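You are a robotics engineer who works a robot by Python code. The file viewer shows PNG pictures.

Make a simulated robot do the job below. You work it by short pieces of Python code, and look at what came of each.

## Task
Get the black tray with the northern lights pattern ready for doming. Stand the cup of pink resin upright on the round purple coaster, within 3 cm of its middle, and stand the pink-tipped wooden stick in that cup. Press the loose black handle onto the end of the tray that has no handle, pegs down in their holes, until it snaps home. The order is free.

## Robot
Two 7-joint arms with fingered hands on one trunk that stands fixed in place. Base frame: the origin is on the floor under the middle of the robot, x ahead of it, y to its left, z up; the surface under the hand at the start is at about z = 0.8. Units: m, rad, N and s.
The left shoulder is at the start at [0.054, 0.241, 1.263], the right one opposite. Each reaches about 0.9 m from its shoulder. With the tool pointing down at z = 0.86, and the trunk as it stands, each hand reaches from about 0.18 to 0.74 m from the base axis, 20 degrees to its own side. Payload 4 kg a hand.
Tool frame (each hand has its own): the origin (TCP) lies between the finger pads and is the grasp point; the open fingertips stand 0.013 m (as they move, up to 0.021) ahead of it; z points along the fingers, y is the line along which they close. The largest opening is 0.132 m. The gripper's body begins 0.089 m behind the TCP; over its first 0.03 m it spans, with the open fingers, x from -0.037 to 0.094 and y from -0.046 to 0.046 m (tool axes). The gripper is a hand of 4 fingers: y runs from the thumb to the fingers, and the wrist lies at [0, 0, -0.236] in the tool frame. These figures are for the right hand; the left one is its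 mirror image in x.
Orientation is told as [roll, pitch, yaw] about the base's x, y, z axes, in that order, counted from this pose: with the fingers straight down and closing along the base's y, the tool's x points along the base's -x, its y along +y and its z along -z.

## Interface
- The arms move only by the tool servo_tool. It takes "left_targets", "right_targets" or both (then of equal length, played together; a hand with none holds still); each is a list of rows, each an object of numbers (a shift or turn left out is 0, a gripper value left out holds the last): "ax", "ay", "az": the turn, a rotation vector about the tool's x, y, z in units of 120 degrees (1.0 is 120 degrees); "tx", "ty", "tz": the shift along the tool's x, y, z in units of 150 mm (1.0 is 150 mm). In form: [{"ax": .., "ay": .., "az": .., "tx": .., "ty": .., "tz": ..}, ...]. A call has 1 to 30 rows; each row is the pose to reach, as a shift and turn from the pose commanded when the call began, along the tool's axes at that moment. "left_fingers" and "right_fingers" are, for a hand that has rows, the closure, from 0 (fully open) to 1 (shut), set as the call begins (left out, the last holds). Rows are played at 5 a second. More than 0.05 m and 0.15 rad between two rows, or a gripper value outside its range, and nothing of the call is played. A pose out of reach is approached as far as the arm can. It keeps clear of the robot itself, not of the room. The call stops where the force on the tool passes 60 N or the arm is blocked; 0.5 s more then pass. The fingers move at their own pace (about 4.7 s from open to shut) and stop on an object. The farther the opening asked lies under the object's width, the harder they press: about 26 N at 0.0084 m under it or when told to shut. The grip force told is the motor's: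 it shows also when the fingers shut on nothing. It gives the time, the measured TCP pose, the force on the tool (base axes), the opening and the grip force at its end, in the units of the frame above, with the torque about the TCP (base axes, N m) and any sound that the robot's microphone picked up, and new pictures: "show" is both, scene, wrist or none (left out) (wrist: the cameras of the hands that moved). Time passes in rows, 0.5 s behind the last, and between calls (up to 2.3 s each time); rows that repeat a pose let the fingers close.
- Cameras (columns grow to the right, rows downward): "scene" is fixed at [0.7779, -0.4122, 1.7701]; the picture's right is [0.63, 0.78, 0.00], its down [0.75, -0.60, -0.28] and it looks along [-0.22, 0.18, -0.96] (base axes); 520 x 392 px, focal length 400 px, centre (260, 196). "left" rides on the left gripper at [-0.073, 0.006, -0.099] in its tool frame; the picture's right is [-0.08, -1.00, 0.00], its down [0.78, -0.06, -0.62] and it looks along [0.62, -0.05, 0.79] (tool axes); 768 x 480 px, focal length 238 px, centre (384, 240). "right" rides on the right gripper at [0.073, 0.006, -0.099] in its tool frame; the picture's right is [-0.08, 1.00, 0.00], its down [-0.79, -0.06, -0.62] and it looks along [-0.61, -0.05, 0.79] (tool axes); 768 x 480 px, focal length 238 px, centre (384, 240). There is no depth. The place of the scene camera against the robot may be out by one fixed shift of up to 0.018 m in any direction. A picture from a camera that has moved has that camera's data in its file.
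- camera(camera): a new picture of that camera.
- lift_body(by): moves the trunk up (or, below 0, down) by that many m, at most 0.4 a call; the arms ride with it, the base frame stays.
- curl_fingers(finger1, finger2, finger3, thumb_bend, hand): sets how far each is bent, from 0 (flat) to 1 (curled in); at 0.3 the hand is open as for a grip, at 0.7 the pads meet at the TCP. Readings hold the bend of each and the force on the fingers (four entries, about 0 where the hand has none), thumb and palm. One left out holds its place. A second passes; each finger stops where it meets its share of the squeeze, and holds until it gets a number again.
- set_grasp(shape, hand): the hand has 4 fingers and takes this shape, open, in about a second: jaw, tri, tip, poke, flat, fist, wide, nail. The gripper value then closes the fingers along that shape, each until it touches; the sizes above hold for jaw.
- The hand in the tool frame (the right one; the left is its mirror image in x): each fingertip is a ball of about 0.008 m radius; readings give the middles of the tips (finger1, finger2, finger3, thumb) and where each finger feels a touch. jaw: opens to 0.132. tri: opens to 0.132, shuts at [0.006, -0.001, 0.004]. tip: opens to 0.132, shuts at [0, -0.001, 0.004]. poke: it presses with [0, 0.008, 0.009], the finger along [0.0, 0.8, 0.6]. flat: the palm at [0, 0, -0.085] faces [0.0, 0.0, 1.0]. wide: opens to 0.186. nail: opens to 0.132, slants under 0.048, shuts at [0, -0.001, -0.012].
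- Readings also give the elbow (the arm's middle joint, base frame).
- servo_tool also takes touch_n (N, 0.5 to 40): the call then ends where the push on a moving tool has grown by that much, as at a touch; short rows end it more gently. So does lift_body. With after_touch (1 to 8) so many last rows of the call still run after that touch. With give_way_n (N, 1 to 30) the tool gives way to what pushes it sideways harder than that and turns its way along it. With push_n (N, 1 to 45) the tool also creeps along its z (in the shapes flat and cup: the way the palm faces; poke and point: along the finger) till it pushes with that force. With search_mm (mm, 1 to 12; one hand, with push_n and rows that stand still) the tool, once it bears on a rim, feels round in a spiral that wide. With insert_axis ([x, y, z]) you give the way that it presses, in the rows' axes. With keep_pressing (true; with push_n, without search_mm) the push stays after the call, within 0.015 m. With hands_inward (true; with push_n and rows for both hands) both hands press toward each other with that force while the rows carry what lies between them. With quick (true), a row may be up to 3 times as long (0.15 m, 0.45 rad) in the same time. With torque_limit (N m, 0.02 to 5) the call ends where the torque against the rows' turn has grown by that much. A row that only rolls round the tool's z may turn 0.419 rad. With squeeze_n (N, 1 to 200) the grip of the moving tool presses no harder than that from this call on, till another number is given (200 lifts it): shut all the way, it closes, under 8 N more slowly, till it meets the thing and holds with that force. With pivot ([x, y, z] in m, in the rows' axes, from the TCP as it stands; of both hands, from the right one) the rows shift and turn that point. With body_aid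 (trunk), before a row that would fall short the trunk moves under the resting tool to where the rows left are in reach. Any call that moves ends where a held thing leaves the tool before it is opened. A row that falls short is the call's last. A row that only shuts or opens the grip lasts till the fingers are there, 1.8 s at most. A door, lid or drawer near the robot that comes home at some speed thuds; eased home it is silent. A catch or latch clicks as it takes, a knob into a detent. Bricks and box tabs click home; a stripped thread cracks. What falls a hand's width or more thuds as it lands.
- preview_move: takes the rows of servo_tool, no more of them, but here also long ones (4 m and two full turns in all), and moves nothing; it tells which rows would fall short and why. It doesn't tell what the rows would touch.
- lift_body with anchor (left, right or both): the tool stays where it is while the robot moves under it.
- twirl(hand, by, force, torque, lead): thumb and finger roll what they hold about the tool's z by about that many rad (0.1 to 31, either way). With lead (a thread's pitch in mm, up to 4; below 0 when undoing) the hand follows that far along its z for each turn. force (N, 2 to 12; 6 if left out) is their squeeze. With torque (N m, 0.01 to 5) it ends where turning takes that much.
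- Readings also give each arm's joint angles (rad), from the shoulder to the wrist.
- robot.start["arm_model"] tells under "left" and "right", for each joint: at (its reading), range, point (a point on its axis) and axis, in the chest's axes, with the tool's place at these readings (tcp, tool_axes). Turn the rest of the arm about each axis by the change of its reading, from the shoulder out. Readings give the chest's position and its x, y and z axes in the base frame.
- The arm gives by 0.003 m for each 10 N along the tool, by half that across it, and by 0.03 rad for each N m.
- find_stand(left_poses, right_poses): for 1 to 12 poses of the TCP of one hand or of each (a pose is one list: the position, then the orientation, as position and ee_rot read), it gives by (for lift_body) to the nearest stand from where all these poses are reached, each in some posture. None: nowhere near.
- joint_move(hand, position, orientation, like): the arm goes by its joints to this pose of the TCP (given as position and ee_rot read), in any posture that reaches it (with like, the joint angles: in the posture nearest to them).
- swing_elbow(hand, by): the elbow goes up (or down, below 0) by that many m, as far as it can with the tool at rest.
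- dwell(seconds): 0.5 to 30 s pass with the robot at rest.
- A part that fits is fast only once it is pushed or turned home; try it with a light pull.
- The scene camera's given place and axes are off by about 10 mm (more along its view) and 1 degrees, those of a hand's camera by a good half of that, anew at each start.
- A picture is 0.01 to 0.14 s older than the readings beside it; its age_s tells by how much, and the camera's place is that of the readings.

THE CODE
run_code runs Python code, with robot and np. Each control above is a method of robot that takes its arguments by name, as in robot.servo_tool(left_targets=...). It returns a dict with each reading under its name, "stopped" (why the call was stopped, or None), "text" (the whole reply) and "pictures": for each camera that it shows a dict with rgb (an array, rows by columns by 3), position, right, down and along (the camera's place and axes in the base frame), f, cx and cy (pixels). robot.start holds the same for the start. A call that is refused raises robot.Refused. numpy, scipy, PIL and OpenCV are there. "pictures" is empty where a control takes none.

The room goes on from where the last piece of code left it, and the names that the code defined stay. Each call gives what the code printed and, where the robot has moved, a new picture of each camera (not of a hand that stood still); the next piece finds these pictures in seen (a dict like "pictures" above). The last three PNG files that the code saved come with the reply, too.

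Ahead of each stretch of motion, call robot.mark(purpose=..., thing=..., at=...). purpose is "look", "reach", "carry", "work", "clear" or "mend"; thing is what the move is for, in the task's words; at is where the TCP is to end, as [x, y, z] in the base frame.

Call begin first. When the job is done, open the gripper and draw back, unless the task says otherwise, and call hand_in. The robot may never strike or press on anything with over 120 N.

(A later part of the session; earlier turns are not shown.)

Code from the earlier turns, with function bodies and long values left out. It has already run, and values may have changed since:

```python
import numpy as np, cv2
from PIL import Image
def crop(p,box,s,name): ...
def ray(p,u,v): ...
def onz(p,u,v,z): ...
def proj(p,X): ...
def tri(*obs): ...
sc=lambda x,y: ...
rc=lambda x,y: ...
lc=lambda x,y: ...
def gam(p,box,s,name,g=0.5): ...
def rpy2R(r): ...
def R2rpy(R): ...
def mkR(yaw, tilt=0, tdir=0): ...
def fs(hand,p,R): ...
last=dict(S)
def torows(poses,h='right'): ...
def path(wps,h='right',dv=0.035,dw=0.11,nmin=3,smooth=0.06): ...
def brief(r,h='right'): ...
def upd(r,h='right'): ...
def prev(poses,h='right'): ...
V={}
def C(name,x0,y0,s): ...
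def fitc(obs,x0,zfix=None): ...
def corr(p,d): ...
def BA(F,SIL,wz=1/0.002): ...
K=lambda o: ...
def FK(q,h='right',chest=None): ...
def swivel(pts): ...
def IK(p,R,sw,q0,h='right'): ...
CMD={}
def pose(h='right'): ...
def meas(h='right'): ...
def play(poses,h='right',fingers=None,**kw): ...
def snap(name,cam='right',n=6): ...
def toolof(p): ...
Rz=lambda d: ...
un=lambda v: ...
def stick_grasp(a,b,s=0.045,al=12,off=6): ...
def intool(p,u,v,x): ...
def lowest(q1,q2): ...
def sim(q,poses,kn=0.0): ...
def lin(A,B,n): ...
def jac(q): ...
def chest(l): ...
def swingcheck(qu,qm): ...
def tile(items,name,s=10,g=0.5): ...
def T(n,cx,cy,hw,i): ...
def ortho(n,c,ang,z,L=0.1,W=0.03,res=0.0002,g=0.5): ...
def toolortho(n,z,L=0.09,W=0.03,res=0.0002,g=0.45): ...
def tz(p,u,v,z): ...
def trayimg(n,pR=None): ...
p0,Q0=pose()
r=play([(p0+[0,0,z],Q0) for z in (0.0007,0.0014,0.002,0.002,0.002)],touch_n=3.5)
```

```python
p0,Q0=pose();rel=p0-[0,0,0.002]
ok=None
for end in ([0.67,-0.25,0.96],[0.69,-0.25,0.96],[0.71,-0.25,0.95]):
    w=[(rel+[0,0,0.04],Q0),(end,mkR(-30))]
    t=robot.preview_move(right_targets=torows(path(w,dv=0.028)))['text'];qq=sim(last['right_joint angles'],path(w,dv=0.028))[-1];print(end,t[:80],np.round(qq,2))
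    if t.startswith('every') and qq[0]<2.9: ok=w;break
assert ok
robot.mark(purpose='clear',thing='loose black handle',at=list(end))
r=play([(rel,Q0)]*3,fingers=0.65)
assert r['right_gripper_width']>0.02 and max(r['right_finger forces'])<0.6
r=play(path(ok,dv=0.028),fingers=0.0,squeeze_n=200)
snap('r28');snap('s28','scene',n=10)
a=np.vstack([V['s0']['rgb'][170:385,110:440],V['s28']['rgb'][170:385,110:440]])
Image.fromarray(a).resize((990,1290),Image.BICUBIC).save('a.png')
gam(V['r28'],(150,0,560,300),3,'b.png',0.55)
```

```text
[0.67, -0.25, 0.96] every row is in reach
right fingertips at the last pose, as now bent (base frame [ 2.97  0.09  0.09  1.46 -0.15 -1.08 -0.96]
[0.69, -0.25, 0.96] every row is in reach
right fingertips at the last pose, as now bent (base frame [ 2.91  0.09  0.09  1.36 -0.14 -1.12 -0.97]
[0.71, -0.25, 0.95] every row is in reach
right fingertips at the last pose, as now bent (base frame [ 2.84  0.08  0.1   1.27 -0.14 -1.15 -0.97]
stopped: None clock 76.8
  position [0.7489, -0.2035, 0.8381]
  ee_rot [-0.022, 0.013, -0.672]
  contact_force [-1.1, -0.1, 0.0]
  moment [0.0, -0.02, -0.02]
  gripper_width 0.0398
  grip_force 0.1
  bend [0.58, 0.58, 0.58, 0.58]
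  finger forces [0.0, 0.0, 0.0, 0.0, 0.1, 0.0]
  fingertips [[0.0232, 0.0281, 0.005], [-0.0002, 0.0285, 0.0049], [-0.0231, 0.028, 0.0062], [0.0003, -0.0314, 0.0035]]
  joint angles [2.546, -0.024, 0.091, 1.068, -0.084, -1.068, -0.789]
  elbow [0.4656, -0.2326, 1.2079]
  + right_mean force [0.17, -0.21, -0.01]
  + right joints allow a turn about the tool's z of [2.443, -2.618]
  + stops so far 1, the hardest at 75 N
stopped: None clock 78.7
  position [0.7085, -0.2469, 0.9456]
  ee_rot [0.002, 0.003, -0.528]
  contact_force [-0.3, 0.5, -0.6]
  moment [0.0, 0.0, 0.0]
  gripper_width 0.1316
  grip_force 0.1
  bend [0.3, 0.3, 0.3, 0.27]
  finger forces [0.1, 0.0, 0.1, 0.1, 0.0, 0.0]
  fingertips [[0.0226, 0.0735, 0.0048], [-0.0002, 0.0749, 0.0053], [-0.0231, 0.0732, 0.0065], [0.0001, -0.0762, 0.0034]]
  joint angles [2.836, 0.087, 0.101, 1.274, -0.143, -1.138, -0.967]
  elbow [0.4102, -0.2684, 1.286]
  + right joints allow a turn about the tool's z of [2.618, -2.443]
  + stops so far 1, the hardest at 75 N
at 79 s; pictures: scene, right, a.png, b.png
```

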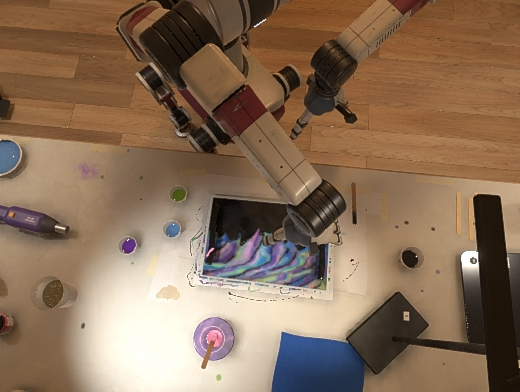

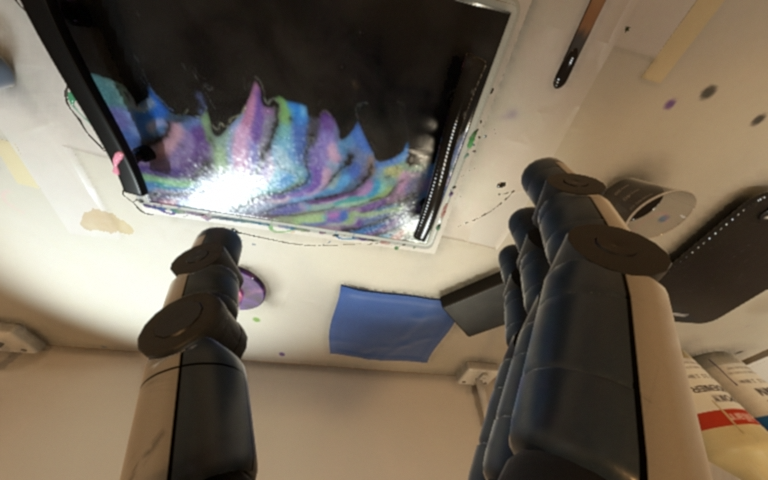

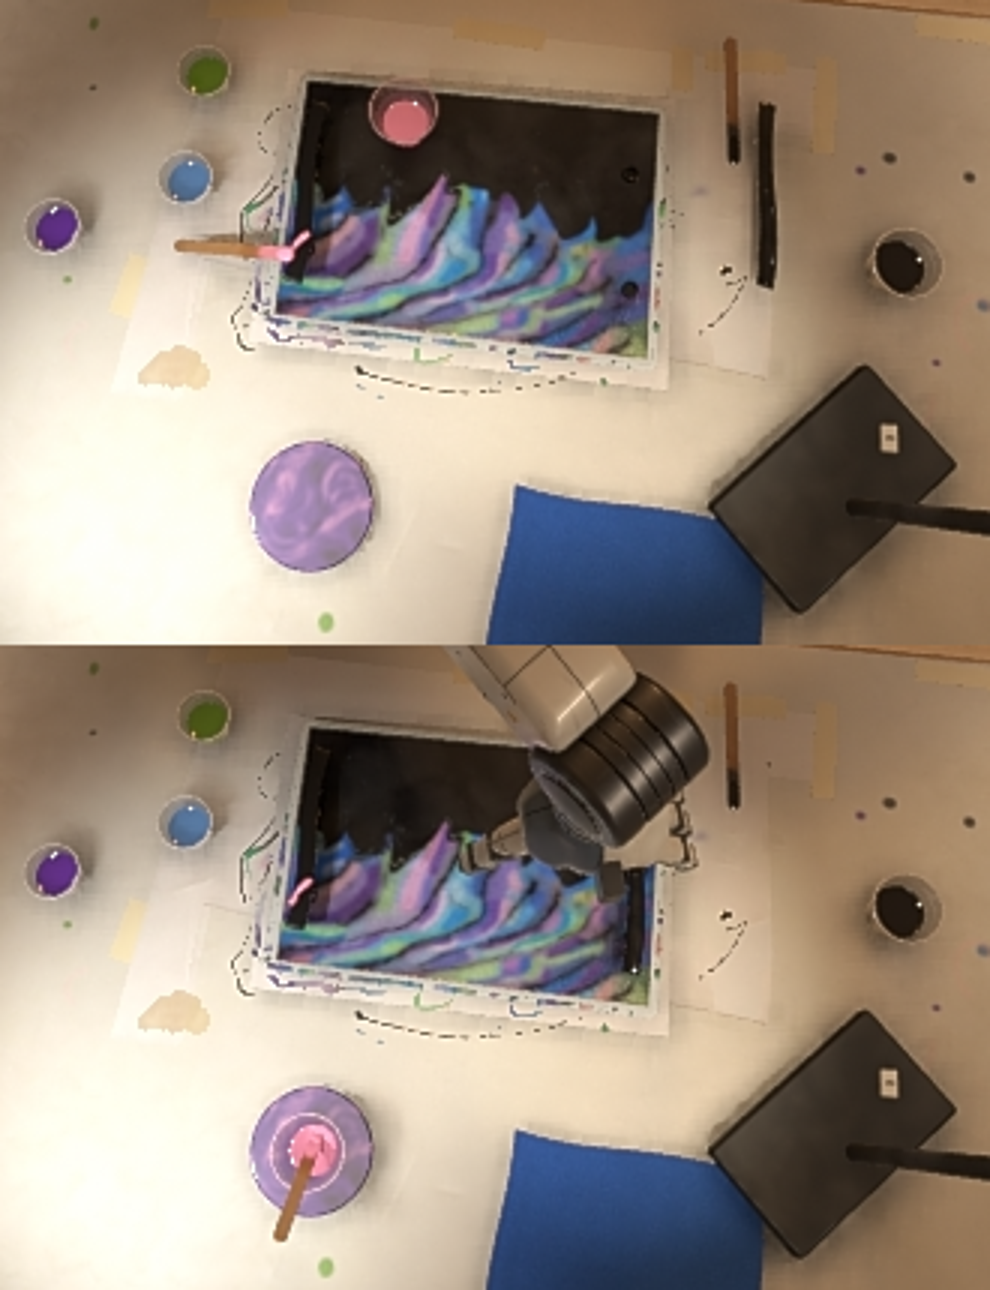

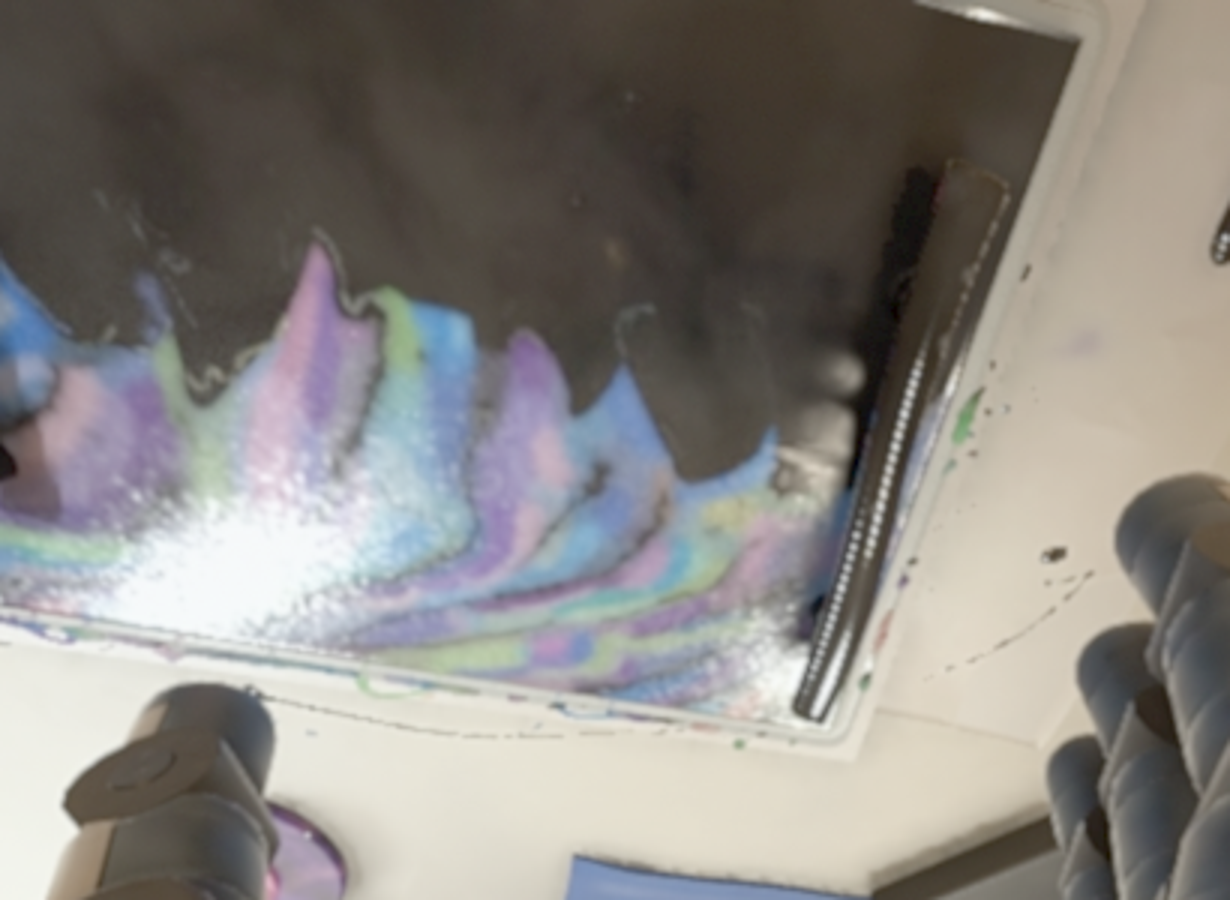

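```python
s28=lambda x,y:(V['s28'],110+x/3,170+(y-645)/3);s00=lambda x,y:(V['s0'],110+x/3,170+y/3);r28=C('r28',150,0,3)
print('cup off coaster middle',np.linalg.norm(onz(*K(s28(308,1151)),0.855)[:2]-onz(*K(s28(312,1151)),0.807)[:2]).round(4))
print('far end',tri(K(s28(632,975)),K(r28(808,718))),'near end',tri(K(r28(978,170)),K((V['r26'],356.5,16.5))))
print('tray shift',np.round(onz(*K(s28(310,729)),.814)-onz(*K(s00(307,82)),.814),4))
crop(V['s28'],(185,310,245,375),12,'a.png');gam(V['r21'],(10,370,180,480),6,'b.png',0.8)
Image.fromarray(np.hstack([V['s0']['rgb'],V['s28']['rgb']])).resize((1560,588),Image.BICUBIC).save('c.png')
```

```text
cup off coaster middle 0.0037
far end (array([ 0.8053, -0.2604,  0.835 ]), [0.0001, 0.0001]) near end (array([ 0.6917, -0.1535,  0.838 ]), [0.0003, 0.0003])
tray shift [0.003  0.0009 0.    ]
at 79 s; pictures: a.png, b.png, c.png
```

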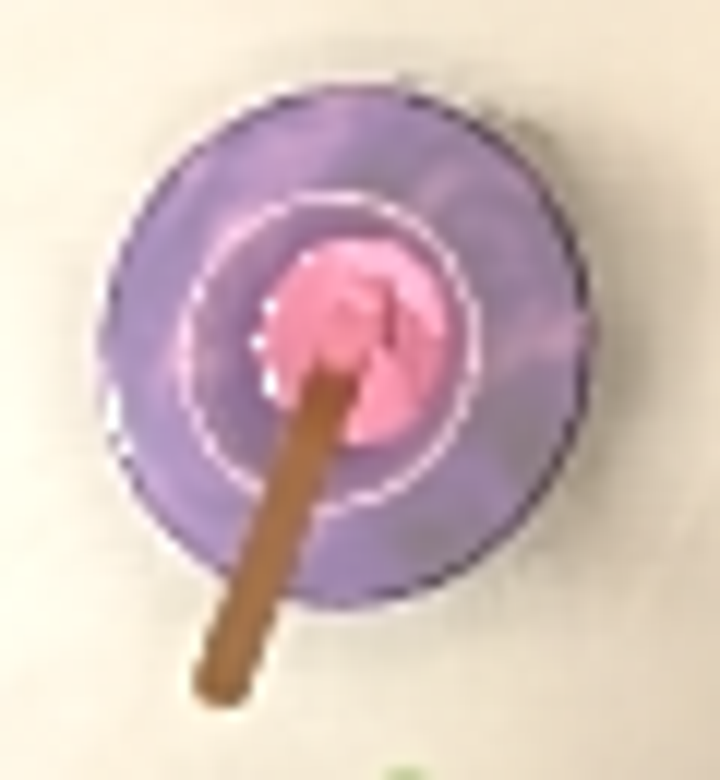

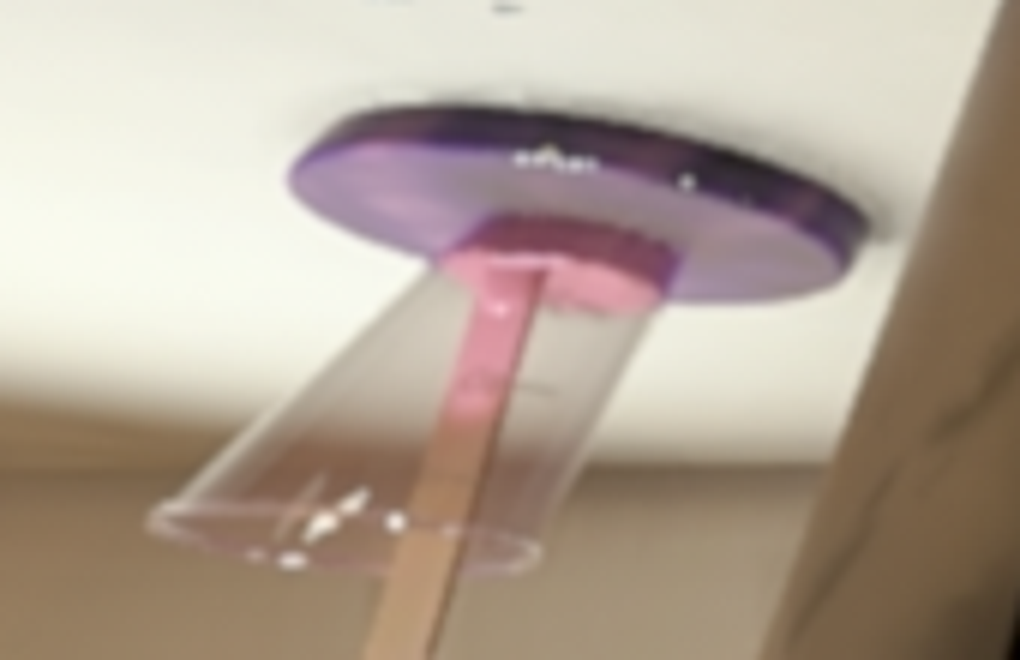

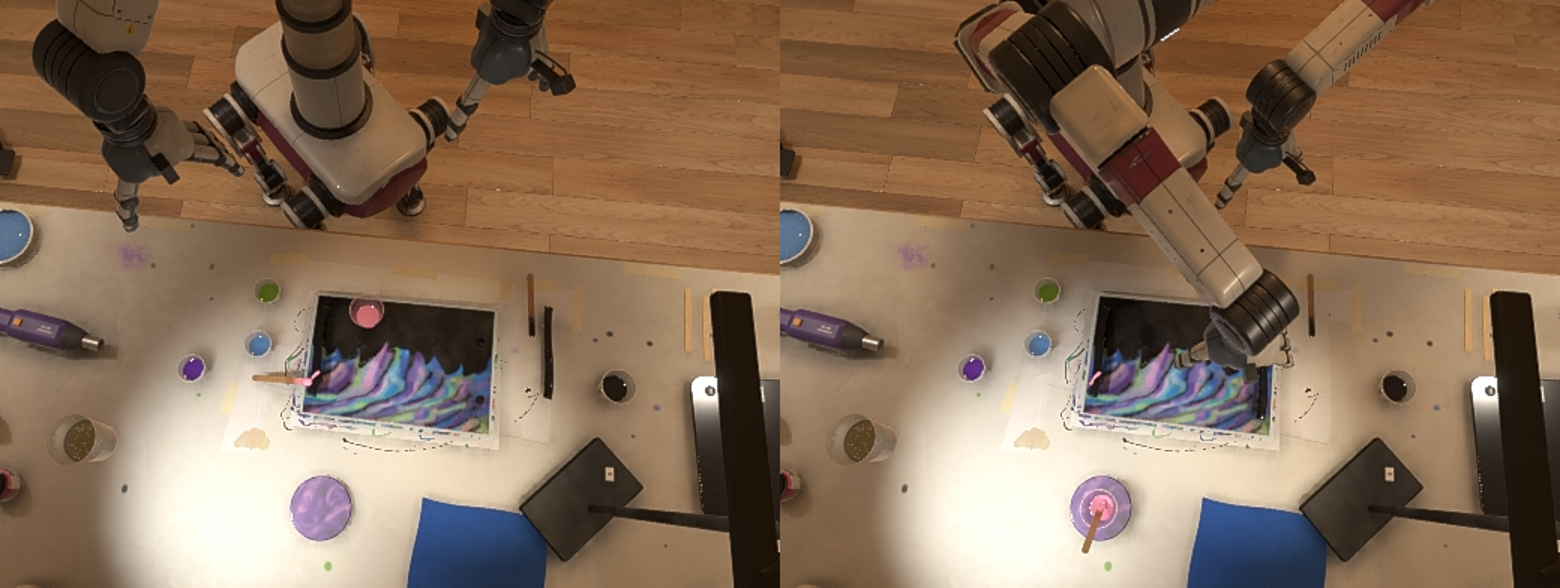

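Request:
hand_in()

```text
Handed in.
```

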